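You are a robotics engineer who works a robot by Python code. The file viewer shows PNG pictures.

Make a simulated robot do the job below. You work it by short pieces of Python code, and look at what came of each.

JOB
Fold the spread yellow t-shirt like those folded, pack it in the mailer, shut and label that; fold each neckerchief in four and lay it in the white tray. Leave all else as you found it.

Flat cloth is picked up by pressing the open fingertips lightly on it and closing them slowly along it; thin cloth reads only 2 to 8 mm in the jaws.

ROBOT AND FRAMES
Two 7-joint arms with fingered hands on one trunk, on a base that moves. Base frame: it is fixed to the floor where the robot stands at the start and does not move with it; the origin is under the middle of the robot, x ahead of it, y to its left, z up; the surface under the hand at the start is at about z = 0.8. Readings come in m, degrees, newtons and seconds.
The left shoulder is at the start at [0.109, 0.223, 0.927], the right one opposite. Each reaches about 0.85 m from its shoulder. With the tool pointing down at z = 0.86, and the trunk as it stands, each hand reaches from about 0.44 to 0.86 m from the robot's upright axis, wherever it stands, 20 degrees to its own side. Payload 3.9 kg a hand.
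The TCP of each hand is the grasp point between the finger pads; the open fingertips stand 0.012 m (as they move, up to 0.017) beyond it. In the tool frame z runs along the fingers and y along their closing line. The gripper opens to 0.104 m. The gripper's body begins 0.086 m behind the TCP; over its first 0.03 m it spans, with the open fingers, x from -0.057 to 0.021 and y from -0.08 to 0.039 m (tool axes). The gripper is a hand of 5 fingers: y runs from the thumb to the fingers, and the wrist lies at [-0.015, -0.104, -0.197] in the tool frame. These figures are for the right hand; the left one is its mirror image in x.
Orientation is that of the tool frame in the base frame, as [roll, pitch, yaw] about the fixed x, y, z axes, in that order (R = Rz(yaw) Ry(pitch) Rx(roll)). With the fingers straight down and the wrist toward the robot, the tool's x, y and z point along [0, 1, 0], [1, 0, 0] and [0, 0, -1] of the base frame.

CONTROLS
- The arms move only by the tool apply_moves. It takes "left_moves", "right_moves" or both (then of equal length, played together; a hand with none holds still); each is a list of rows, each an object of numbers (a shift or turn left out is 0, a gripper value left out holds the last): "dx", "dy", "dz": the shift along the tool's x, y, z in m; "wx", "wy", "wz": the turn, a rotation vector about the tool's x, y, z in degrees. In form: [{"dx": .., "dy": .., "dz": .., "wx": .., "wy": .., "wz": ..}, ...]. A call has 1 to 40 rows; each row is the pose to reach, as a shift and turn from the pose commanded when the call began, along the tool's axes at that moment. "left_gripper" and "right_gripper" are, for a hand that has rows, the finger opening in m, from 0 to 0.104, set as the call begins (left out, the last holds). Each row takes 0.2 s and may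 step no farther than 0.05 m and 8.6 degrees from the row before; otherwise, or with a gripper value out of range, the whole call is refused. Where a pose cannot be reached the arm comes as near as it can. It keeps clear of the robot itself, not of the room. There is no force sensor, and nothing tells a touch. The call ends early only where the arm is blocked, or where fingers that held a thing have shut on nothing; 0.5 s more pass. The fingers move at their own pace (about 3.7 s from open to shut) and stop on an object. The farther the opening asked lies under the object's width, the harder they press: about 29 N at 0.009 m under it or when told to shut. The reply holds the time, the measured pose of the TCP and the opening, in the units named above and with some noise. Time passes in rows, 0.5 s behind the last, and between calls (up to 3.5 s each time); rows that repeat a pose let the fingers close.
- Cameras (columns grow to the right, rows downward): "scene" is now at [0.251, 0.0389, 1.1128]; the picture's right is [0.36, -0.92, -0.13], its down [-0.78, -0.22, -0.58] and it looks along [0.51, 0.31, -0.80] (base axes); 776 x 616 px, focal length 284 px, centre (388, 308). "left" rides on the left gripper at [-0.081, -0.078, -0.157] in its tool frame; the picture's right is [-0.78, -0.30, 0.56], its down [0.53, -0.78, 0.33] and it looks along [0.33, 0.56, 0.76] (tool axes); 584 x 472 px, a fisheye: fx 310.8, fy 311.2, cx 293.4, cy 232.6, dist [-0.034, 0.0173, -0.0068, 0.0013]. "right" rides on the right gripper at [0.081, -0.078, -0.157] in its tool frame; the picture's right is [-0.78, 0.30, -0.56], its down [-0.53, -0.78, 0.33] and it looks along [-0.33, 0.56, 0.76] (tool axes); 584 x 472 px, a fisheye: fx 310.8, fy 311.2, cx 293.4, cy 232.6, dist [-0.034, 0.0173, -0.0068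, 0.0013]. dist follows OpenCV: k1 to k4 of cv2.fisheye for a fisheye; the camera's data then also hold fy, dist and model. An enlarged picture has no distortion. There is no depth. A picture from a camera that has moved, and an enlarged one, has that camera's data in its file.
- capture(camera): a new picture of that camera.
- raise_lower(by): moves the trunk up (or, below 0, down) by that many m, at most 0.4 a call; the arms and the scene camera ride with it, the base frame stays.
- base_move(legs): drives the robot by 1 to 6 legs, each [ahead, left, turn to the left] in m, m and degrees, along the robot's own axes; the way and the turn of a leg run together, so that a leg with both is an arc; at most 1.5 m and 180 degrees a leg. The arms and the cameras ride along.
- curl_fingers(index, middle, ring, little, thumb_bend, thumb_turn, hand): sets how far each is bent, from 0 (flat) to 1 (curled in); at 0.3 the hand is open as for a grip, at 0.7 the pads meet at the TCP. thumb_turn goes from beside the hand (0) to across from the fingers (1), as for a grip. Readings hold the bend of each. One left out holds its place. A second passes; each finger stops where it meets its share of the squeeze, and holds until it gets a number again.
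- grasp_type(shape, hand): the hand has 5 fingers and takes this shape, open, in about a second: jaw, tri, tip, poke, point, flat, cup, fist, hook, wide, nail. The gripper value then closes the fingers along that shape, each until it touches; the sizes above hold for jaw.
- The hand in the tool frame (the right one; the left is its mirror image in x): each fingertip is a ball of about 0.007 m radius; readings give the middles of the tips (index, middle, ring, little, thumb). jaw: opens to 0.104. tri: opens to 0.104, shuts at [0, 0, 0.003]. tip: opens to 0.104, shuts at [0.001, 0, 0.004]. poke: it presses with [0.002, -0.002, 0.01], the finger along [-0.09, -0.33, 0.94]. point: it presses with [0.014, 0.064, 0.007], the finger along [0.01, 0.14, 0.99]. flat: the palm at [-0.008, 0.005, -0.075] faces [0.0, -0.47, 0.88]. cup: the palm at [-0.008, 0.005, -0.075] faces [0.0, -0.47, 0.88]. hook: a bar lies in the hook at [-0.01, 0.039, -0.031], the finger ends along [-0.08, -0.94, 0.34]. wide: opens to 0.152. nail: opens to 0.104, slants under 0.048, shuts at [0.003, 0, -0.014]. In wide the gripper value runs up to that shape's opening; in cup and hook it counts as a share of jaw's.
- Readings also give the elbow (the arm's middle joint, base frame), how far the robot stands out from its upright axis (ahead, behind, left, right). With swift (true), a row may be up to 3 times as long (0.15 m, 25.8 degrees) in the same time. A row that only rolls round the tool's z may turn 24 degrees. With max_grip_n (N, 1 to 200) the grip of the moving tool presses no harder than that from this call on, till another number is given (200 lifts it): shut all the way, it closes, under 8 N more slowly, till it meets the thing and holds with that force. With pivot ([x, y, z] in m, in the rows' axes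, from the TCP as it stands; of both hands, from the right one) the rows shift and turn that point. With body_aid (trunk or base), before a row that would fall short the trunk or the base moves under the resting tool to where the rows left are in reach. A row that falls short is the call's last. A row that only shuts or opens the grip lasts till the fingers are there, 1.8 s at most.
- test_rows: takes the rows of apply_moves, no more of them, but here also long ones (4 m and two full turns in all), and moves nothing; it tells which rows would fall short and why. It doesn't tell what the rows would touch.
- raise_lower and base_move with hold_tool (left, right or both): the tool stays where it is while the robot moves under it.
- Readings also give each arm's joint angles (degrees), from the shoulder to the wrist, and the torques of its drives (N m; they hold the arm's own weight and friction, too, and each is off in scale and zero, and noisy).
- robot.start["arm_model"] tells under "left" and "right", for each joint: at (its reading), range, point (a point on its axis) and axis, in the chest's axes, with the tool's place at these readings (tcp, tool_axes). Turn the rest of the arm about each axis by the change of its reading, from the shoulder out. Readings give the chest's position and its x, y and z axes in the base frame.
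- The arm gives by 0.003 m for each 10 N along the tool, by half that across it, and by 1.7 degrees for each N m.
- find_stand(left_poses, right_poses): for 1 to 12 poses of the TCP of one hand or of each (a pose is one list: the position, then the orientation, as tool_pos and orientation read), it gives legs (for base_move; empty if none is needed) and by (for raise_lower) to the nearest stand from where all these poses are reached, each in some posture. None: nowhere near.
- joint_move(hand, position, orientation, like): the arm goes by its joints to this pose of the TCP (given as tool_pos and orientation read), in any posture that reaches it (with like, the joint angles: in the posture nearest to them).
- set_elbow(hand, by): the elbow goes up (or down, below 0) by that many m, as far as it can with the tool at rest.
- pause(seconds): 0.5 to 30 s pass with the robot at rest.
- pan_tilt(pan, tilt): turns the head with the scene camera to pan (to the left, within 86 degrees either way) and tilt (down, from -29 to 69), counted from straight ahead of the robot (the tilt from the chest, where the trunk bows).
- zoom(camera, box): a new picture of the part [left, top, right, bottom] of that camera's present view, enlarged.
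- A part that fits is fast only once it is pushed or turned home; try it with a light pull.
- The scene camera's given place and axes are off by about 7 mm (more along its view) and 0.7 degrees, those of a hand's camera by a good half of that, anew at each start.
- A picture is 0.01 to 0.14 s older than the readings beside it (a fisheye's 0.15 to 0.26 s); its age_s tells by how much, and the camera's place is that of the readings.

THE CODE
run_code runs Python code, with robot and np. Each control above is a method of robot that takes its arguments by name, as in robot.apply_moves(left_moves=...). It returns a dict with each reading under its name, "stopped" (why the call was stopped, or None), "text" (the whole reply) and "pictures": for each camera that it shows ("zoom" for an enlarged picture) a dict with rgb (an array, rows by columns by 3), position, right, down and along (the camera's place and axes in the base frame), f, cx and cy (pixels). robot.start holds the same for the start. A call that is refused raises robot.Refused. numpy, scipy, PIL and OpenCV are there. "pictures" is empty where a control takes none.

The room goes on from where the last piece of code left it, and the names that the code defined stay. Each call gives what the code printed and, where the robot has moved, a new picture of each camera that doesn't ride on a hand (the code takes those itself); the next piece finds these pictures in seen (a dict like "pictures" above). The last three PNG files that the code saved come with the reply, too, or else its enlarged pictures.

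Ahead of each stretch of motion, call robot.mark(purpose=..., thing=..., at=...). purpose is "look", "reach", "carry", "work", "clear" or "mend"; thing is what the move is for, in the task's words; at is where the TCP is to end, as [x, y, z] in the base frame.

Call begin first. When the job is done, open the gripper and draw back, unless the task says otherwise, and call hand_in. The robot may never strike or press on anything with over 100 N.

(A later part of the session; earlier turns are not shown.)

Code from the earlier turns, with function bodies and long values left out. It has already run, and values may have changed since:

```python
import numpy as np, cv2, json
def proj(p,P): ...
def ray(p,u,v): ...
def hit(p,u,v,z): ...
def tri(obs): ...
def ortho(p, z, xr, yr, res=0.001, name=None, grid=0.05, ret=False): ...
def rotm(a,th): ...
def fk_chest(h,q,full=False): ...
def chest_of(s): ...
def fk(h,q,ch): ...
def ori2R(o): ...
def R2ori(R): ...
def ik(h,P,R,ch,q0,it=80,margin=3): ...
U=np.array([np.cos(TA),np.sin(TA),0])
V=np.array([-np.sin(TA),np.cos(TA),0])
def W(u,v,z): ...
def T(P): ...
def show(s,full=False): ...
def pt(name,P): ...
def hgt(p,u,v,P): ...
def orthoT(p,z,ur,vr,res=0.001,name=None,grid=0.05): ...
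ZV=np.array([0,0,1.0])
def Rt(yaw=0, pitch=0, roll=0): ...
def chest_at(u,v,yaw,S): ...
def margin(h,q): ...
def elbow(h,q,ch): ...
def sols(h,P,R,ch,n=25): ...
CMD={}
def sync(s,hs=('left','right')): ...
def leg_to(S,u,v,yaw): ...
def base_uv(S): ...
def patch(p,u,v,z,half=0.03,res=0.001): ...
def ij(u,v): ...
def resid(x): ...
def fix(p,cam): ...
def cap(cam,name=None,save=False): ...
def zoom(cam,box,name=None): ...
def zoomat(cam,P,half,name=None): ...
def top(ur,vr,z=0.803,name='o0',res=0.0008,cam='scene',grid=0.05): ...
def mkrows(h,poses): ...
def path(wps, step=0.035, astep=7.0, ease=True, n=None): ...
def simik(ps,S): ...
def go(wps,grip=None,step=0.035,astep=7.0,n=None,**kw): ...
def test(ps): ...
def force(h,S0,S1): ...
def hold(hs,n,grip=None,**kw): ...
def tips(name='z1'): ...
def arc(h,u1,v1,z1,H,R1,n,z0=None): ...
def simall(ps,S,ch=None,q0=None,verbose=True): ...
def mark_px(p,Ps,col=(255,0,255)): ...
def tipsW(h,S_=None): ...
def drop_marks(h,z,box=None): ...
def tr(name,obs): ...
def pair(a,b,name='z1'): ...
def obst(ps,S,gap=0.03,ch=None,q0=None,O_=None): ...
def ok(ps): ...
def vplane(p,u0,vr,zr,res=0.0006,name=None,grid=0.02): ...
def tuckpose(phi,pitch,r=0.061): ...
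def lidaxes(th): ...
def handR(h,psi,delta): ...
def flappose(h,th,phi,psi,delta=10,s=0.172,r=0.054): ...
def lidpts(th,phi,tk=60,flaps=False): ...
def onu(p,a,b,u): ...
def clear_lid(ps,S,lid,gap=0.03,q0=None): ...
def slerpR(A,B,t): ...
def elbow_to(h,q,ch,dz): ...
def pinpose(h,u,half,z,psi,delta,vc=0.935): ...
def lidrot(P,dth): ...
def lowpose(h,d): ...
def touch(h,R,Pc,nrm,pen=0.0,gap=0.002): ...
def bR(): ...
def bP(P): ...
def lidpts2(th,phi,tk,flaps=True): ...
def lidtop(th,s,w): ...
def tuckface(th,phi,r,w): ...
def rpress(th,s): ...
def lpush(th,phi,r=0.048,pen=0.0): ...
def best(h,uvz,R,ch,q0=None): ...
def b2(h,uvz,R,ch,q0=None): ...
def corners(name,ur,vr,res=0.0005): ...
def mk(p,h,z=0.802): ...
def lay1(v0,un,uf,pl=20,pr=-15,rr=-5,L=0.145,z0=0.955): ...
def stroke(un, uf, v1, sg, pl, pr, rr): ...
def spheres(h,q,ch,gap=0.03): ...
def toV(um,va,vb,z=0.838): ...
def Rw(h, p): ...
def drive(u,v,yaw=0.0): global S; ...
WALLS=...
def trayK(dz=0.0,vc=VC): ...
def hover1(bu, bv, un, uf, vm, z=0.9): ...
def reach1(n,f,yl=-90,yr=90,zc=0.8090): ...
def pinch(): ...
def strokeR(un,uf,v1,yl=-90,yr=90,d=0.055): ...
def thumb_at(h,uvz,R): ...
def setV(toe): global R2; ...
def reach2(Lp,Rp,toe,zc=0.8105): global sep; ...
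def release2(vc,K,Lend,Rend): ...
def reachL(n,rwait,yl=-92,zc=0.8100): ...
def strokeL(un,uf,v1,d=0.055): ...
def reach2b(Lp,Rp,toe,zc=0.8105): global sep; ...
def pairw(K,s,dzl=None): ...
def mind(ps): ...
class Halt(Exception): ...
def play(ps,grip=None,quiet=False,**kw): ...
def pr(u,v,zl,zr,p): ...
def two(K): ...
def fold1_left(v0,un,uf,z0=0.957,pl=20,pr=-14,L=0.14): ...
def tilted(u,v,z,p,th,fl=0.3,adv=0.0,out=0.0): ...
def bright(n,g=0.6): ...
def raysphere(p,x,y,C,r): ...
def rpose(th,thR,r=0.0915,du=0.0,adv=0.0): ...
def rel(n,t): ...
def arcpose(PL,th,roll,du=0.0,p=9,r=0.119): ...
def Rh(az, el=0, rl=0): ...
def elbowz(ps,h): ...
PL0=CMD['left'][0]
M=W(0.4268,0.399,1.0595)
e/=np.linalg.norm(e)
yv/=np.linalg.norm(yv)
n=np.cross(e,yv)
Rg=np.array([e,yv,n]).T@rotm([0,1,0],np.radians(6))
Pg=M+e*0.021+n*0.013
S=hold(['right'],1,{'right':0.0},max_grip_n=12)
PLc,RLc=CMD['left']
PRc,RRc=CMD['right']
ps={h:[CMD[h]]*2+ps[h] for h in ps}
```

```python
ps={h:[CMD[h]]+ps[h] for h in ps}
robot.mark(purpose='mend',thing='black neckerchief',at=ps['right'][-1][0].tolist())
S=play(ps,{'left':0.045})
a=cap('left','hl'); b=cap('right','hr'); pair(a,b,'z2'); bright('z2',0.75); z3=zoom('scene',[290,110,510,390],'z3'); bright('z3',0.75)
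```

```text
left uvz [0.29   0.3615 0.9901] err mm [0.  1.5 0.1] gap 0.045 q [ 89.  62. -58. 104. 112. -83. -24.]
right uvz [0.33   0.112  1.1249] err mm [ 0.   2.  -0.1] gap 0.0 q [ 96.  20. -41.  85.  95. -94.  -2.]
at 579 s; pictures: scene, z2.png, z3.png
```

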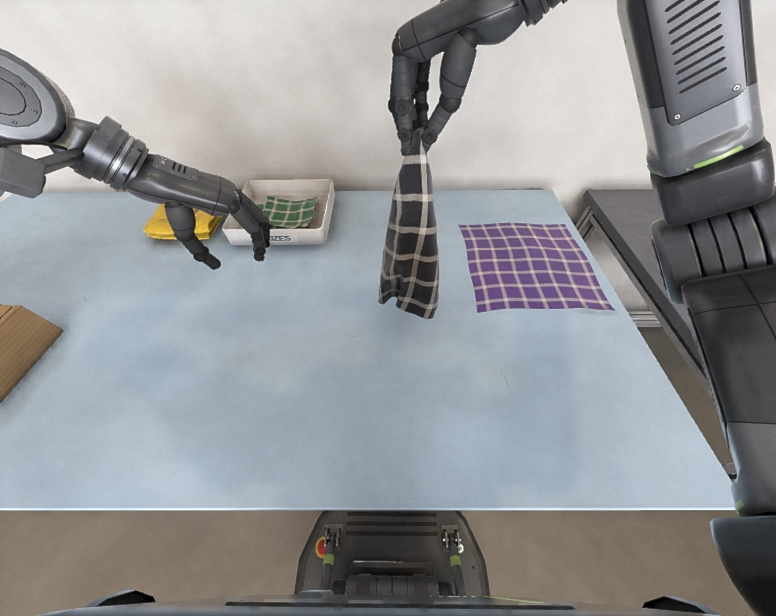

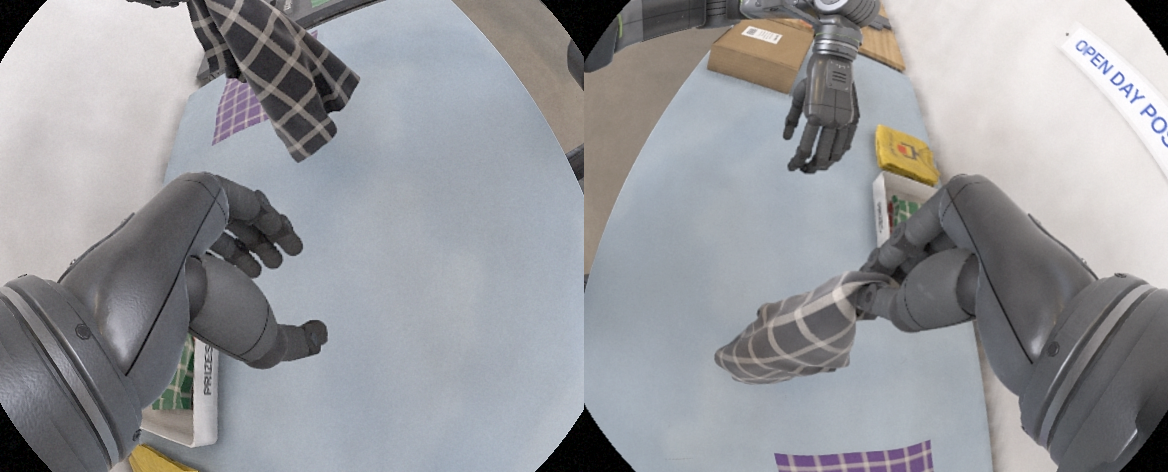

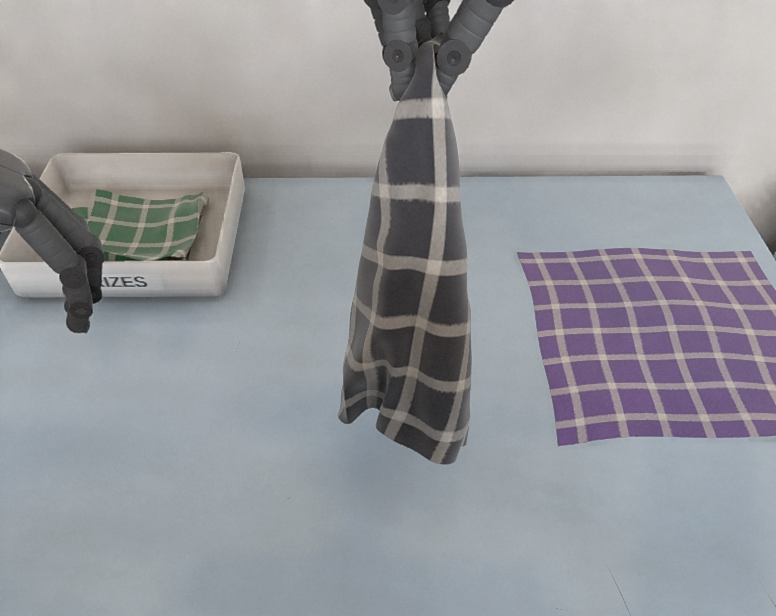

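```python
ps=path({'right':[(W(0.325,0.12,1.065),Rt(76,3,5)),(W(0.39,0.128,0.965),Rt(84,0,2)),(W(0.47,0.13,0.872),Rt(86,0,-3))],
         'left':[(W(0.28,0.34,0.97),Rt(-76,0,-3)),(W(0.27,0.31,0.94),Rt(-83,0,-1)),(W(0.262,0.285,0.915),Rt(-88,0,0))]},step=0.024)
simall(ps,S); print(mind(ps).min(),min(elbowz(ps,'right')),min(elbowz(ps,'left'))); obst(ps,S,0.03,O_=WALLS)
if ok(ps):
    robot.mark(purpose='mend',thing='black neckerchief',at=ps['right'][-1][0].tolist())
    S=play(ps)
    a=cap('left','hl'); b=cap('right','hr'); pair(a,b,'z2'); bright('z2',0.75); top((0.15,0.60),(-0.08,0.32),0.805,'o0',0.0007); z3=zoom('scene',[310,190,490,380],'z3'); bright('z3',0.75)
```

```text
n 14 margin {'right': 21, 'left': 32} err {'right': np.float64(0.0003), 'left': np.float64(0.0002)} dist (np.float64(0.122), 6, (np.int64(11), np.int64(7))) {'right': [83.0, 8.0, -54.0, 50.0, 83.0, -80.0, -53.0], 'left': [81.0, 55.0, -62.0, 112.0, 107.0, -75.0, -34.0]}
0.122 1.002 1.028
right {}
left {}
right uvz [0.4705 0.131  0.872 ] err mm [0.5 1.  0. ] gap 0.0 q [ 82.   8. -52.  51.  82. -80. -53.]
left uvz [0.262  0.286  0.9148] err mm [-0.   1.  -0.2] gap 0.045 q [ 81.  55. -61. 112. 106. -76. -33.]
at 586 s; pictures: scene, z2.png, o0.png, z3.png
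```

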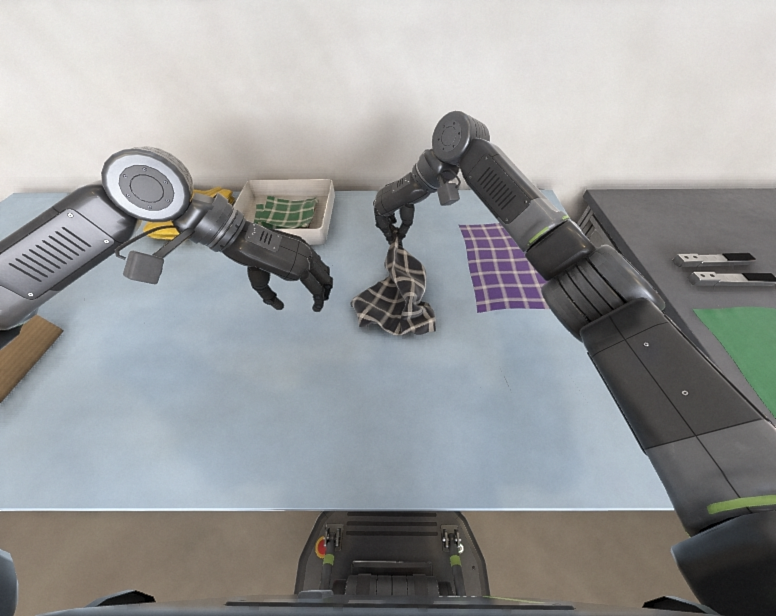

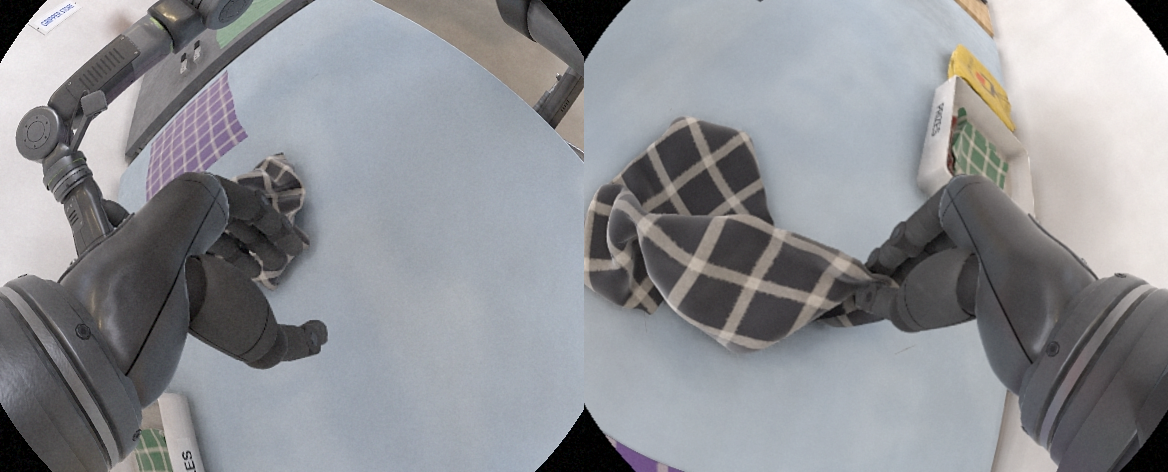

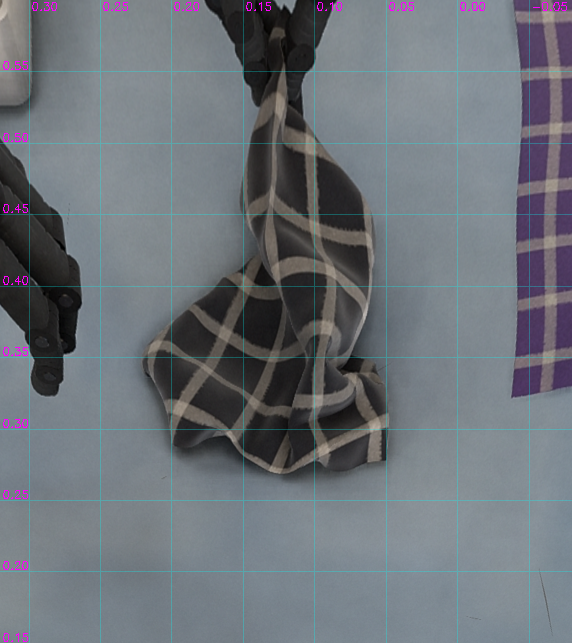

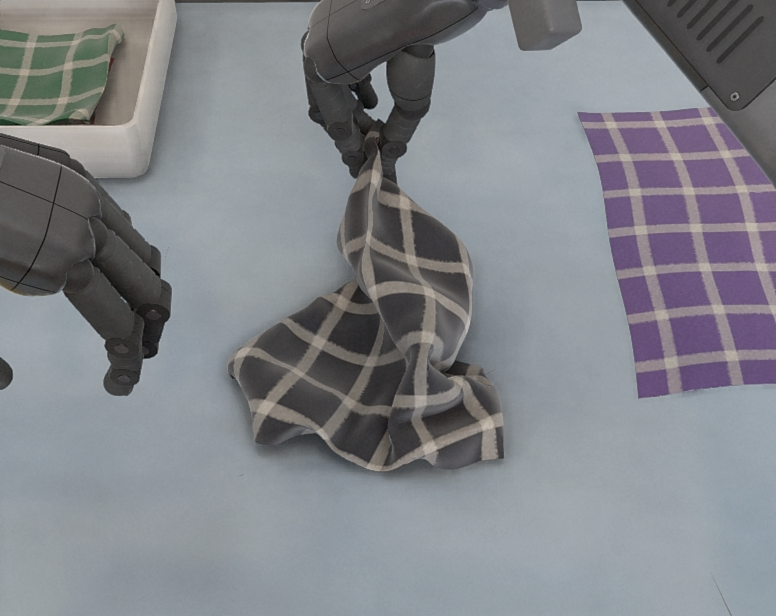

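```python
z3=zoom('scene',[345,235,445,345],'z3'); bright('z3',0.6); zb=zoom('right',[0,100,230,360],'zb'); bright('zb',0.6); za=zoom('left',[220,135,330,300],'za'); bright('za',0.6)
```

```text
at 586 s; pictures: z3.png, zb.png, za.png
```

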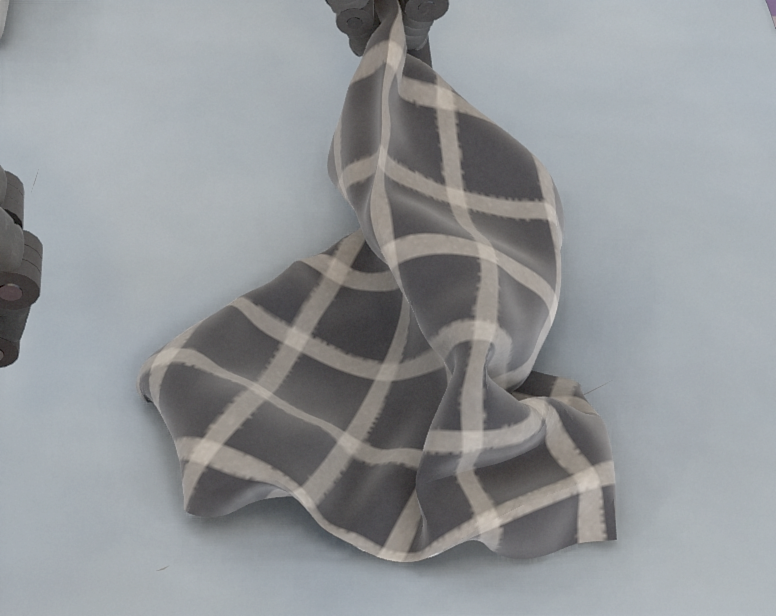

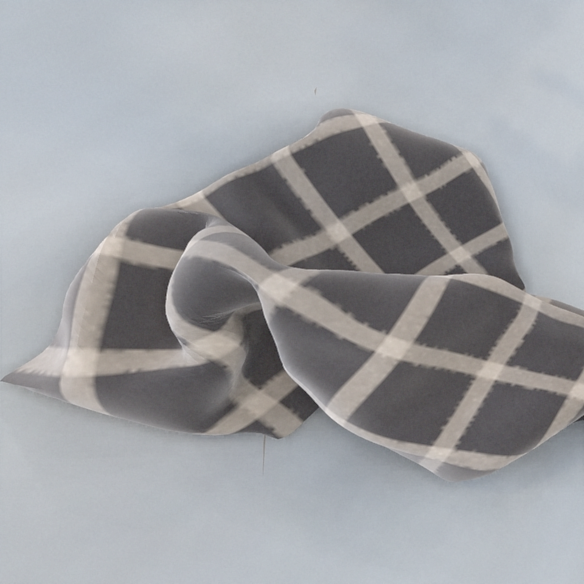

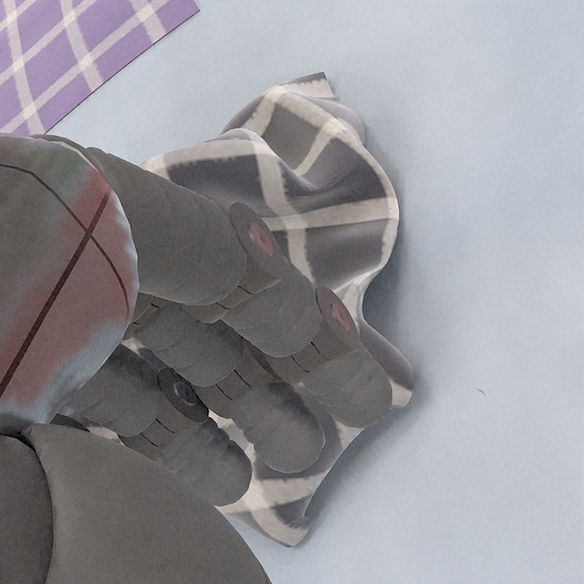

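```python
tr('3rd x1',[(z3,487,521),(za,337,127),(zb,113,247)])
tr('4th x1',[(z3,394,553),(za,390,208)])
tr('5th x1',[(z3,303,497),(za,345,297)])
tr('3rd x2',[(z3,472,440),(za,268,160)])
tr('4th x2',[(z3,418,460),(za,290,222)])
tr('6th x1',[(z3,200,455),(zb,368,120)])
```

```text
3rd x1 [0.2763 0.0949 0.8174] [0.0009 0.0009 0.0003]
4th x1 [0.2739 0.1264 0.8013] [0.0004 0.0004]
5th x1 [0.2941 0.1576 0.8106] [0.0024 0.0024]
3rd x2 [0.3006 0.1002 0.8298] [0.0013 0.0013]
4th x2 [0.305  0.1177 0.8148] [0.0007 0.0007]
6th x1 [0.3011 0.1931 0.8214] [0.0006 0.0006]
at 586 s; pictures: none, as the robot has not moved
```

```python
nb=(0.288,0.129)
ps=path({'left':[(W(0.278,0.17,0.885),Rt(-97,0,0)),(W(nb[0],nb[1],0.848),Rt(-102,0,0)),(W(nb[0],nb[1],0.8102),Rt(-102,0,0))]},step=0.024)
simall(ps,S); print(min(elbowz(ps,'left'))); obst(ps,S,0.045,O_=WALLS); print(mind({'left':ps['left'],'right':[CMD['right']]*len(ps['left'])}))
if ok(ps):
    robot.mark(purpose='mend',thing='black neckerchief',at=ps['left'][-1][0].tolist())
    S=play(ps)
    za=zoom('left',[200,170,420,390],'za'); bright('za',0.6); zb=zoom('right',[0,100,230,360],'zb'); bright('zb',0.6); z3=zoom('scene',[335,225,455,355],'z3'); bright('z3',0.6)
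```

```text
n 10 margin {'left': 32} err {'left': np.float64(0.0003)} dist (np.float64(0.065), 6, (np.int64(12), np.int64(15))) {'left': [76.0, 27.0, -72.0, 95.0, 95.0, -70.0, -41.0]}
0.969
left {}
[0.147 0.134 0.118 0.1   0.085 0.074 0.064 0.067 0.082 0.089]
left uvz [0.2878 0.1296 0.8124] err mm [-0.2  0.6  2.2] gap 0.0456 q [ 77.  27. -73.  95.  95. -70. -41.]
at 588 s; pictures: scene, za.png, zb.png, z3.png
```

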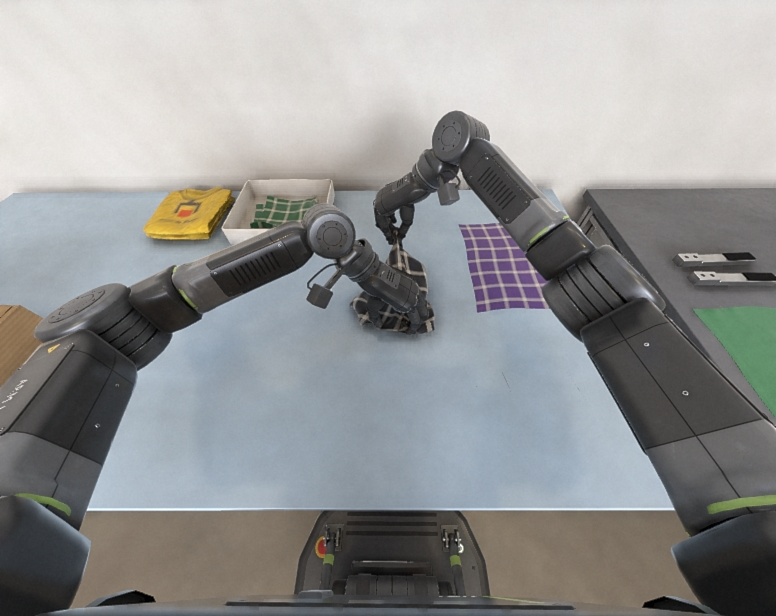

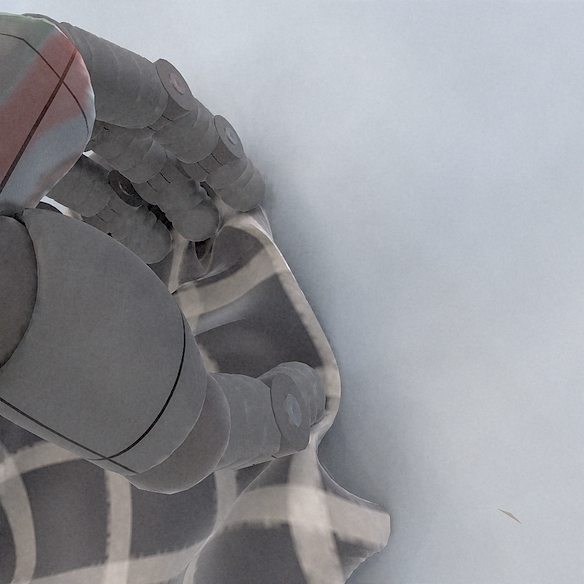

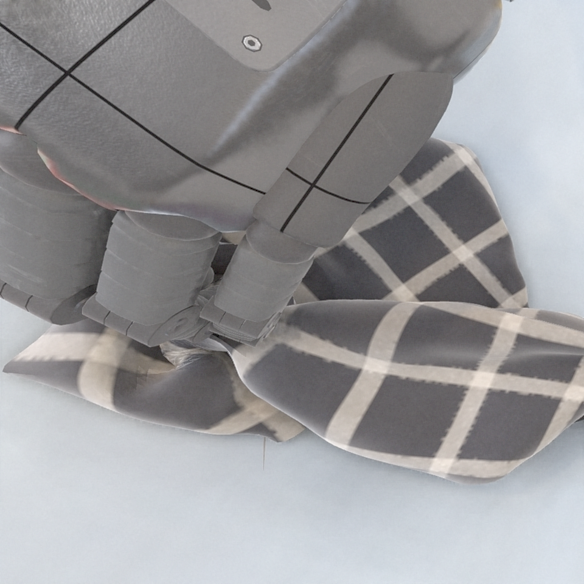

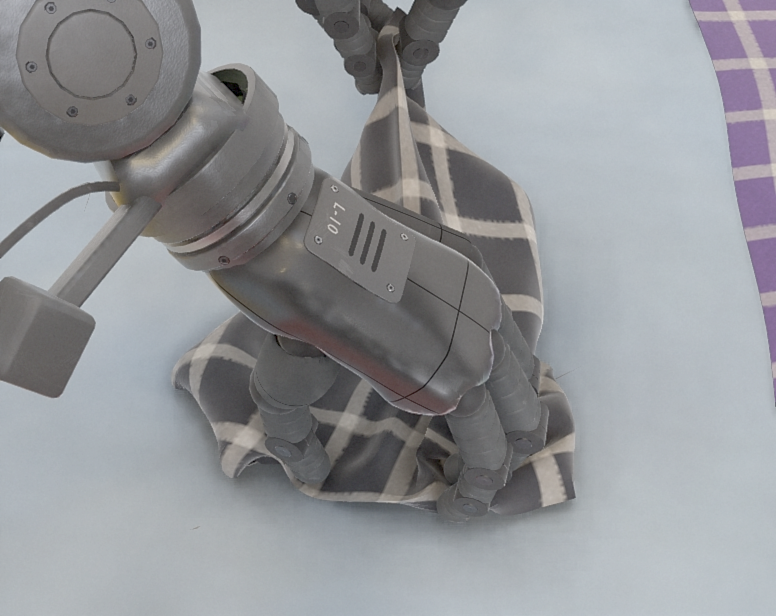

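```python
robot.mark(purpose='mend',thing='black neckerchief',at=CMD['left'][0].tolist())
S=hold(['left'],1,{'left':0.0},max_grip_n=6)
za=zoom('left',[200,170,420,390],'za'); bright('za',0.6); z3=zoom('scene',[335,225,455,355],'z3'); bright('z3',0.6); print(S['left_fingertips'],S['right_finger_gap'])
```

```text
left uvz [0.2882 0.1301 0.8133] err mm [0.2 1.1 3.1] gap 0.0 q [ 77.  27. -73.  95.  95. -70. -41.]
[[-0.007, 0.0039, 0.0042], [0.0109, 0.0049, 0.0041], [0.0278, 0.0003, 0.001], [0.0422, 0.0024, -0.0119], [-0.0003, -0.0132, 0.0043]] 0.0
at 591 s; pictures: scene, za.png, z3.png
```

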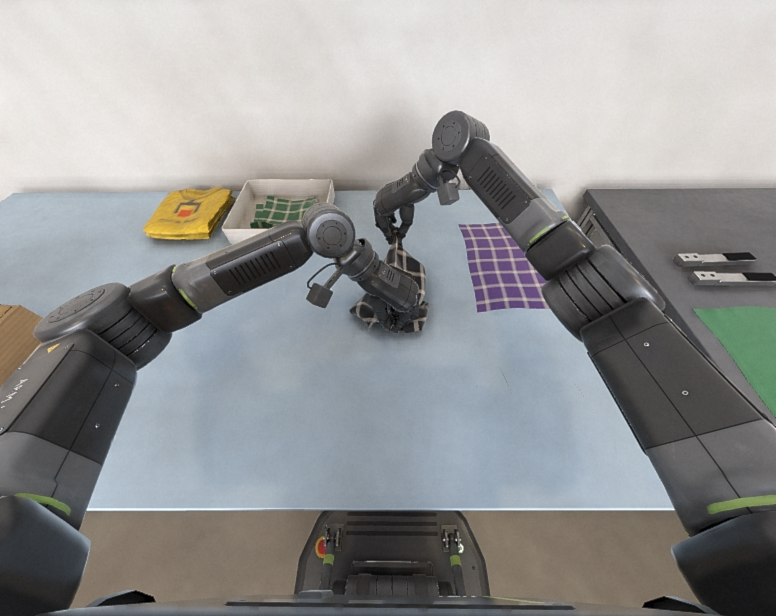

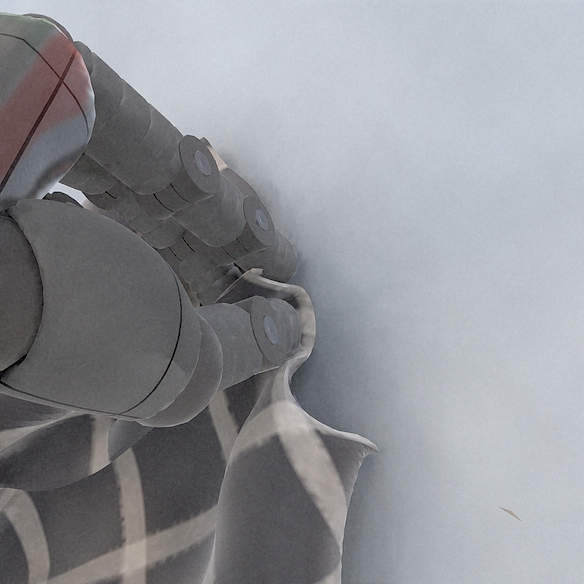

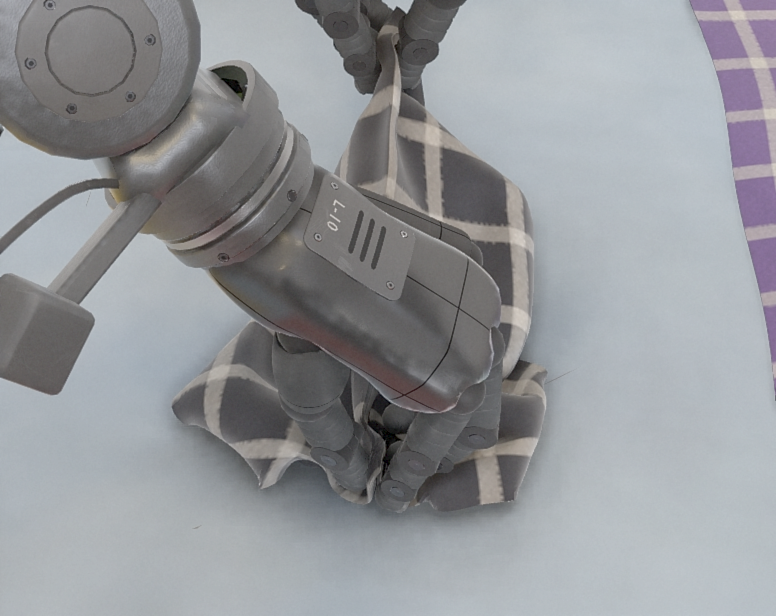

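```python
un,uf=0.228,0.454
ps=path({'left':[(W(0.283,0.13,0.845),Rt(-100,0,0)),(W(0.252,0.13,0.91),Rt(-94,0,0)),(W(un,0.13,0.965),Rt(-90,0,0))],
         'right':[(W(0.468,0.13,0.89),Rt(87,0,-2)),(W(0.46,0.13,0.93),Rt(89,0,-1)),(W(uf,0.13,0.965),Rt(90,0,0))]},step=0.022)
simall(ps,S); print(mind(ps).min(),min(elbowz(ps,'right')),min(elbowz(ps,'left')))
if ok(ps):
    robot.mark(purpose='mend',thing='black neckerchief',at=W(uf,0.13,0.965).tolist())
    S=play(ps,{'left':0.0,'right':0.0},max_grip_n=11)
    a=cap('left','hl'); b=cap('right','hr'); pair(a,b,'z2'); bright('z2',0.7); tips('z1'); bright('z1',0.7)
    zoom('scene',[300,150,500,400],'z3'); bright('z3',0.7)
```

```text
n 9 margin {'left': 31, 'right': 24} err {'left': np.float64(0.0001), 'right': np.float64(0.0002)} dist (np.float64(0.084), 2, (np.int64(12), np.int64(15))) {'left': [91.0, 31.0, -66.0, 113.0, 99.0, -75.0, -9.0], 'right': [92.0, 5.0, -50.0, 46.0, 87.0, -91.0, -52.0]}
0.084 1.004 0.976
left uvz [0.2287 0.131  0.965 ] err mm [0.7 1.  0. ] gap 0.0 q [ 92.  31. -65. 113.  99. -75.  -8.]
right uvz [0.4541 0.1311 0.9657] err mm [0.1 1.1 0.7] gap 0.0 q [ 92.   6. -51.  47.  88. -91. -51.]
at 594 s; pictures: scene, z2.png, z1.png, z3.png
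```

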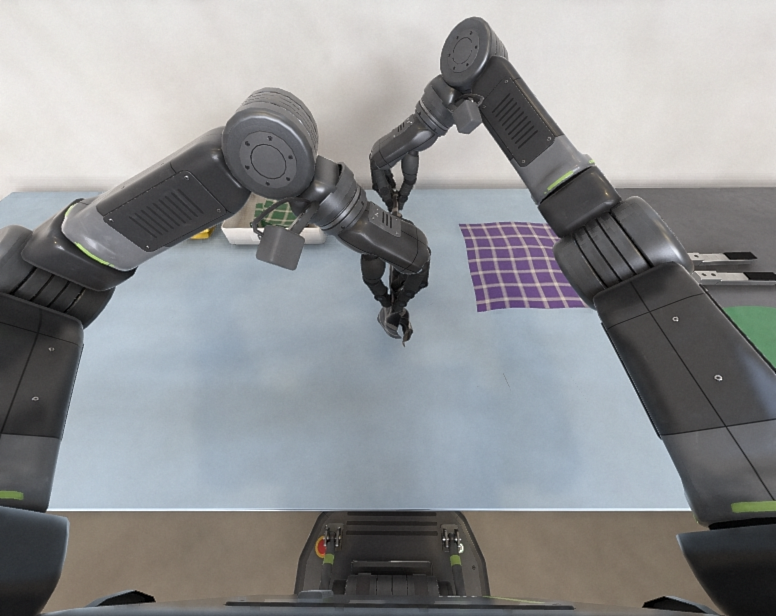

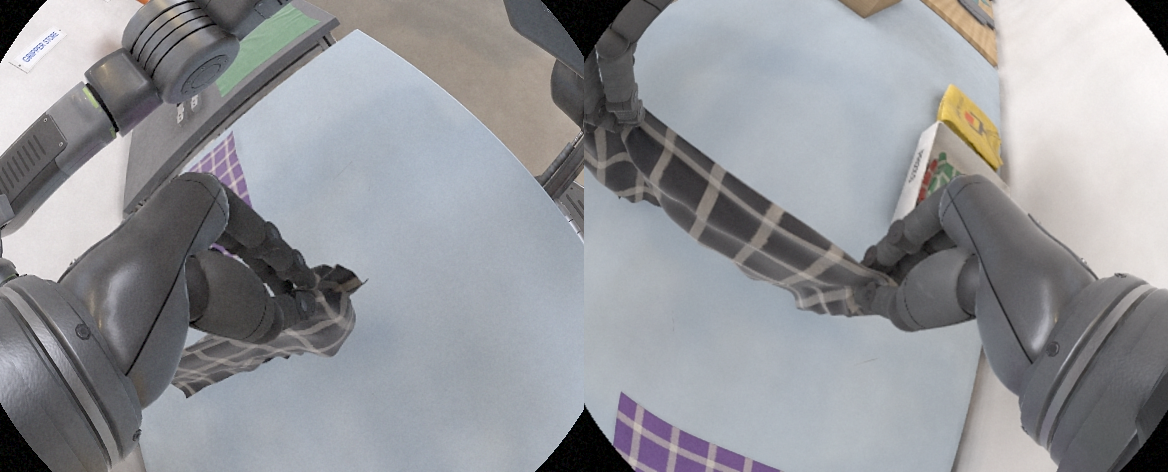

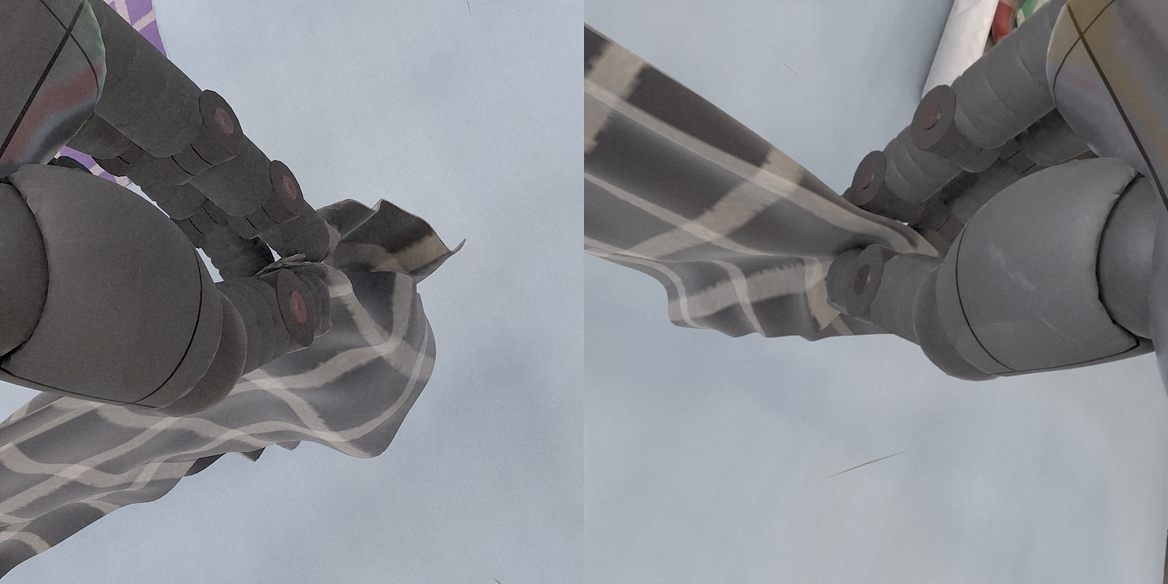

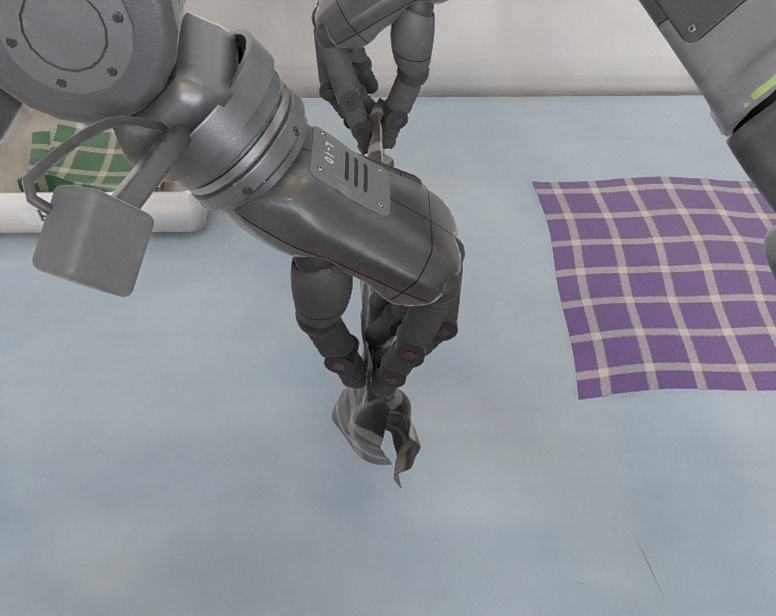

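```python
za=zoom('left',[160,240,390,420],'za'); bright('za',0.6); zb=zoom('right',[0,90,320,340],'zb'); bright('zb',0.6); z3=zoom('scene',[365,290,425,360],'z3'); bright('z3',0.6)
```

```text
at 594 s; pictures: za.png, zb.png, z3.png
```

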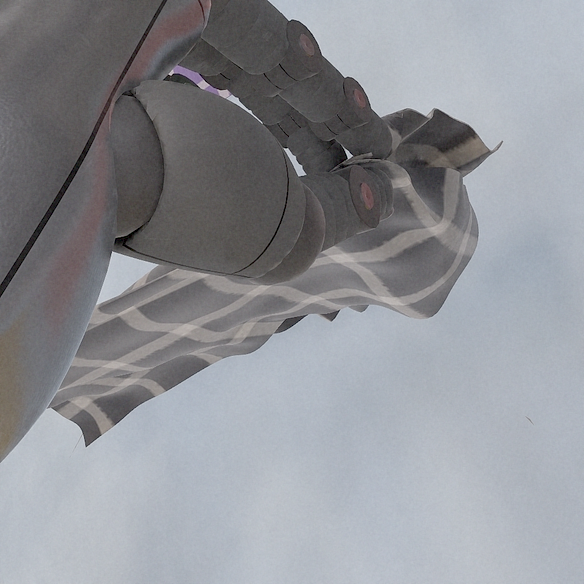

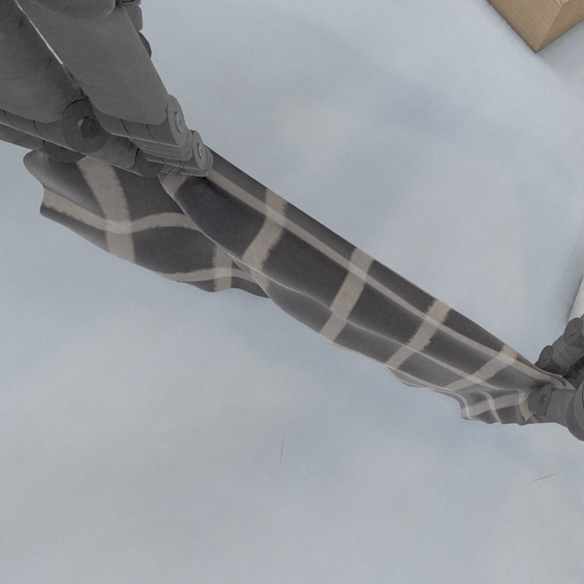

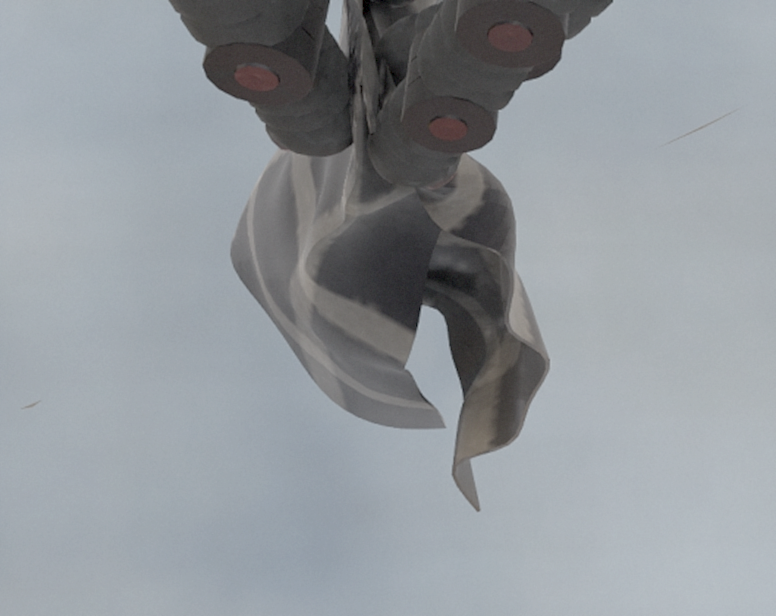

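```python
un,uf=0.220,0.451; v0=0.04
p1,p2=fold1_left(v0,un,uf,z0=0.955,L=0.145)
ps={h:p1[h]+p2[h] for h in p1}
simall(ps,S); print(mind(ps).min(),min(elbowz(ps,'right')),min(elbowz(ps,'left'))); obst(ps,S,0.0,O_=WALLS)
if ok(ps) and min(elbowz(ps,'right')+elbowz(ps,'left'))>0.90:
    robot.mark(purpose='work',thing='black neckerchief',at=ps['right'][-1][0].tolist())
    S=play(ps)
    top((0.15,0.60),(-0.08,0.32),0.805,'o0',0.0007); bright('o0',0.7); a=cap('left','hl'); b=cap('right','hr'); pair(a,b,'z2'); bright('z2',0.7)
```

```text
n 16 margin {'left': 24, 'right': 15} err {'left': np.float64(0.0002), 'right': np.float64(0.0003)} dist (np.float64(0.099), 5, (np.int64(11), np.int64(22))) {'left': [60.0, 52.0, -64.0, 118.0, 102.0, -48.0, -42.0], 'right': [87.0, -8.0, -62.0, 32.0, 77.0, -82.0, -55.0]}
0.099 1.017 0.949
left {}
right {}
left uvz [0.2214 0.1858 0.8217] err mm [1.4 0.8 0.7] gap 0.0 q [ 59.  52. -63. 118. 102. -48. -42.]
right uvz [0.4505 0.1863 0.8212] err mm [-0.5  1.3  0.2] gap 0.0 q [ 88.  -6. -70.  33.  85. -80. -54.]
at 598 s; pictures: scene, o0.png, z2.png
```

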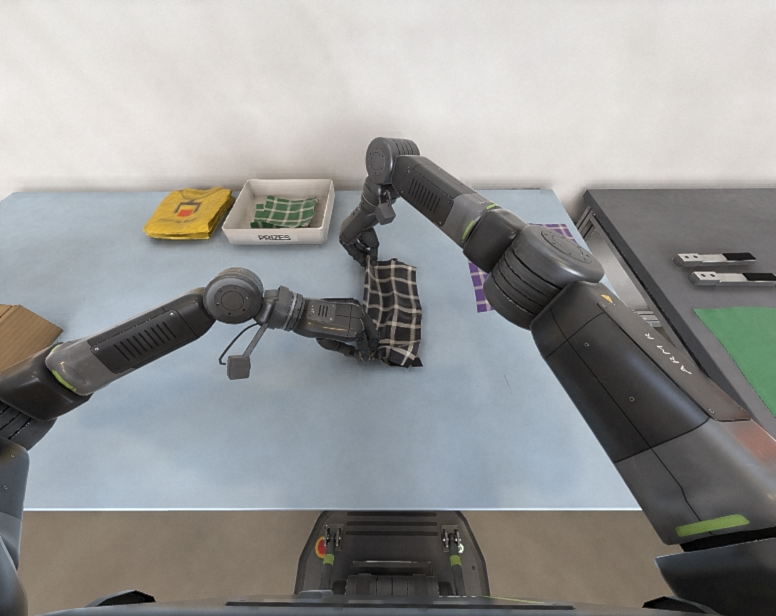

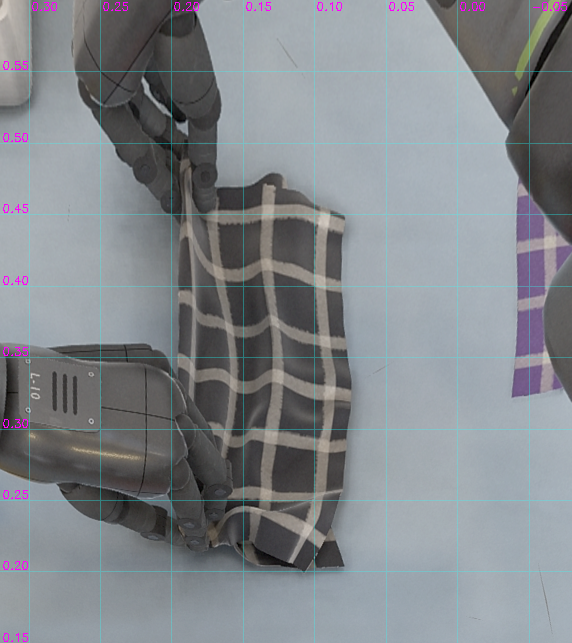

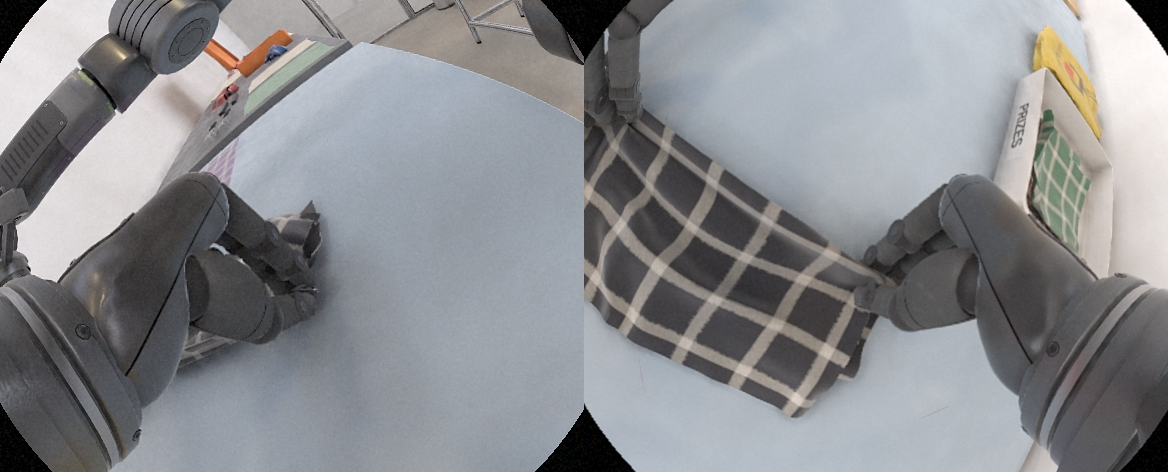

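```python
v1=0.185
ps=path({'left':[(W(un,v1+0.022,0.8185),Rt(-90,5,0)),(W(un,v1+0.048,0.822),Rt(-90,0,0)),(W(un+0.02,v1+0.068,0.868),Rt(-78,0,0))],
         'right':[(W(uf-0.002,v1+0.025,0.8185),Rt(90,0,0)),(W(uf-0.005,v1+0.055,0.822),Rt(88,5,0)),(W(uf-0.02,v1+0.04,0.868),Rt(80,5,0))]},step=0.018)
ps={h:[CMD[h]]*3+ps[h] for h in ps}
simall(ps,S); obst(ps,S,0.024,O_=WALLS); print(mind(ps).min(),min(elbowz(ps,'left')))
if ok(ps):
    robot.mark(purpose='clear',thing='black neckerchief',at=ps['right'][-1][0].tolist())
    S=play(ps,{'left':0.024,'right':0.024},max_grip_n=11)
    top((0.15,0.60),(-0.08,0.32),0.805,'o0',0.0007); bright('o0',0.7); a=cap('left','hl'); b=cap('right','hr'); pair(a,b,'z2'); bright('z2',0.7)
    z3=zoom('scene',[325,245,445,380],'z3'); bright('z3',0.6)
```

```text
n 11 margin {'left': 22, 'right': 16} err {'left': np.float64(0.0002), 'right': np.float64(0.0003)} dist (np.float64(0.085), 10, (np.int64(11), np.int64(15))) {'left': [76.0, 55.0, -65.0, 122.0, 92.0, -66.0, -16.0], 'right': [83.0, 5.0, -63.0, 59.0, 86.0, -67.0, -35.0]}
left {}
right {'front': (0.043, 6, 8), 'right': (0.043, 6, 8)}
0.085 0.947
left uvz [0.2401 0.2542 0.8683] err mm [0.1 1.2 0.3] gap 0.0223 q [ 76.  55. -65. 122.  93. -66. -16.]
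right uvz [0.4316 0.2262 0.8672] err mm [ 0.6  1.2 -0.8] gap 0.0245 q [ 89.   8. -76.  60.  97. -60. -34.]
at 601 s; pictures: scene, o0.png, z2.png, z3.png
```

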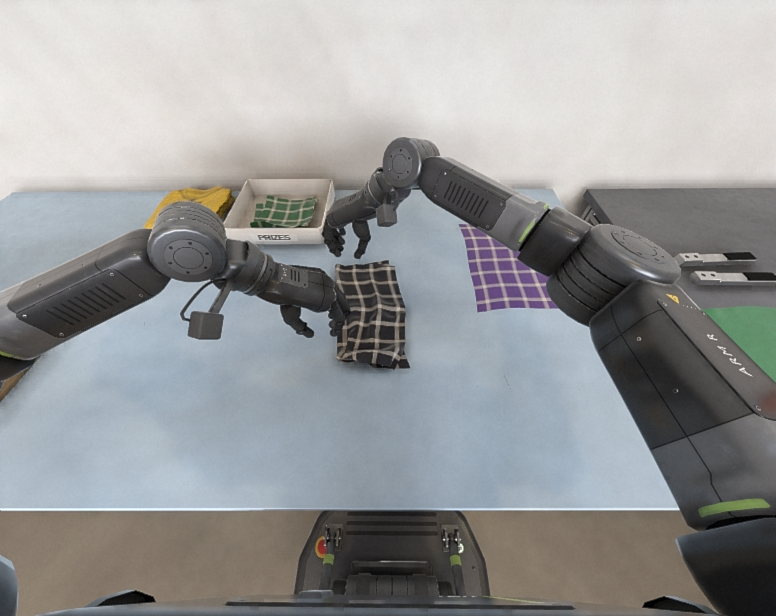

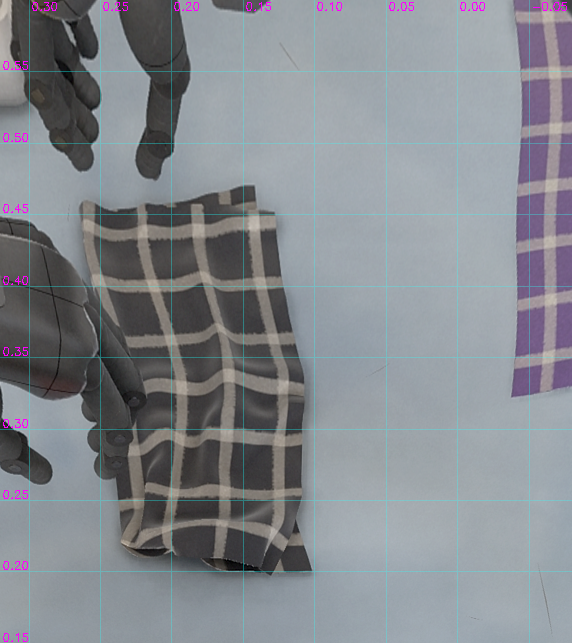

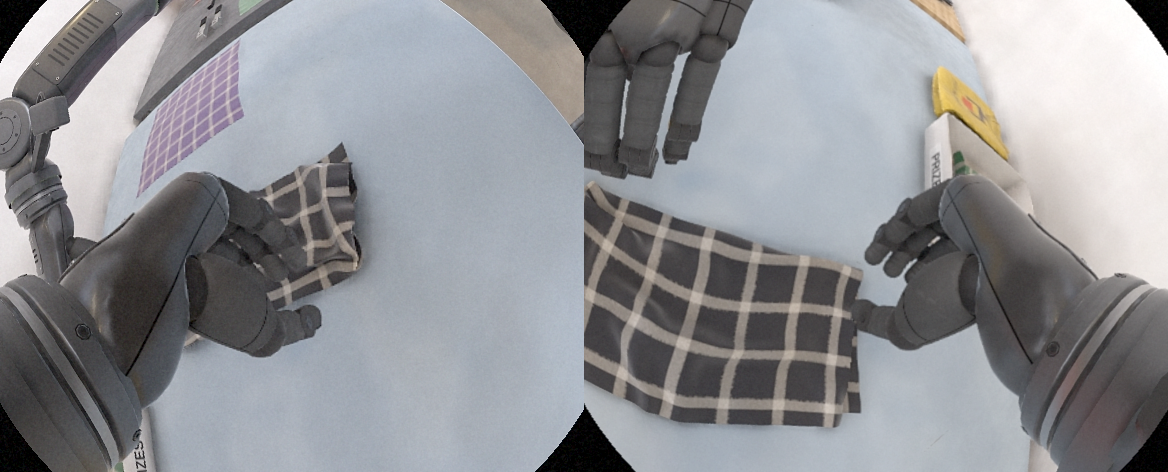

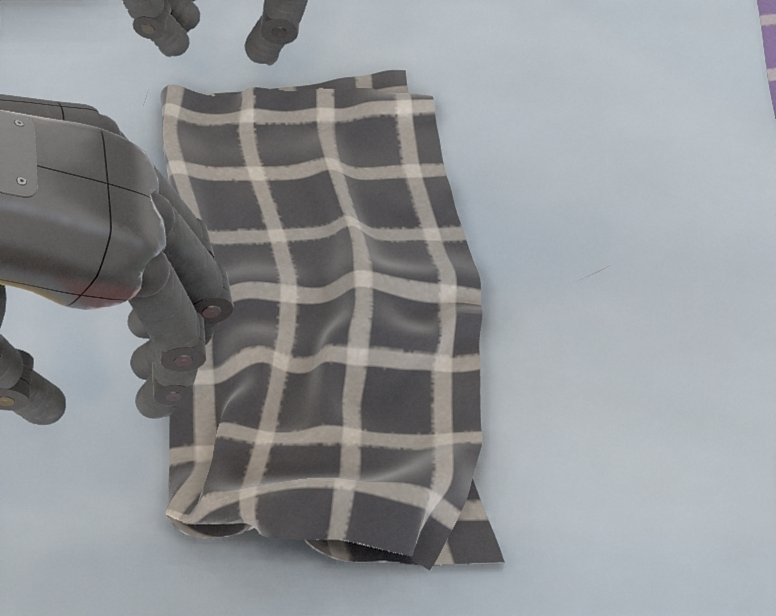

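```python
orthoT(b,0.806,(0.15,0.55),(0.02,0.34),0.0006,'o1'); bright('o1',0.65)
orthoT(a,0.806,(0.15,0.55),(0.02,0.34),0.0006,'o2'); bright('o2',0.65)
zb=zoom('right',[0,300,300,460],'zb'); bright('zb',0.6)
```

```text
at 601 s; pictures: o1.png, o2.png, zb.png
```

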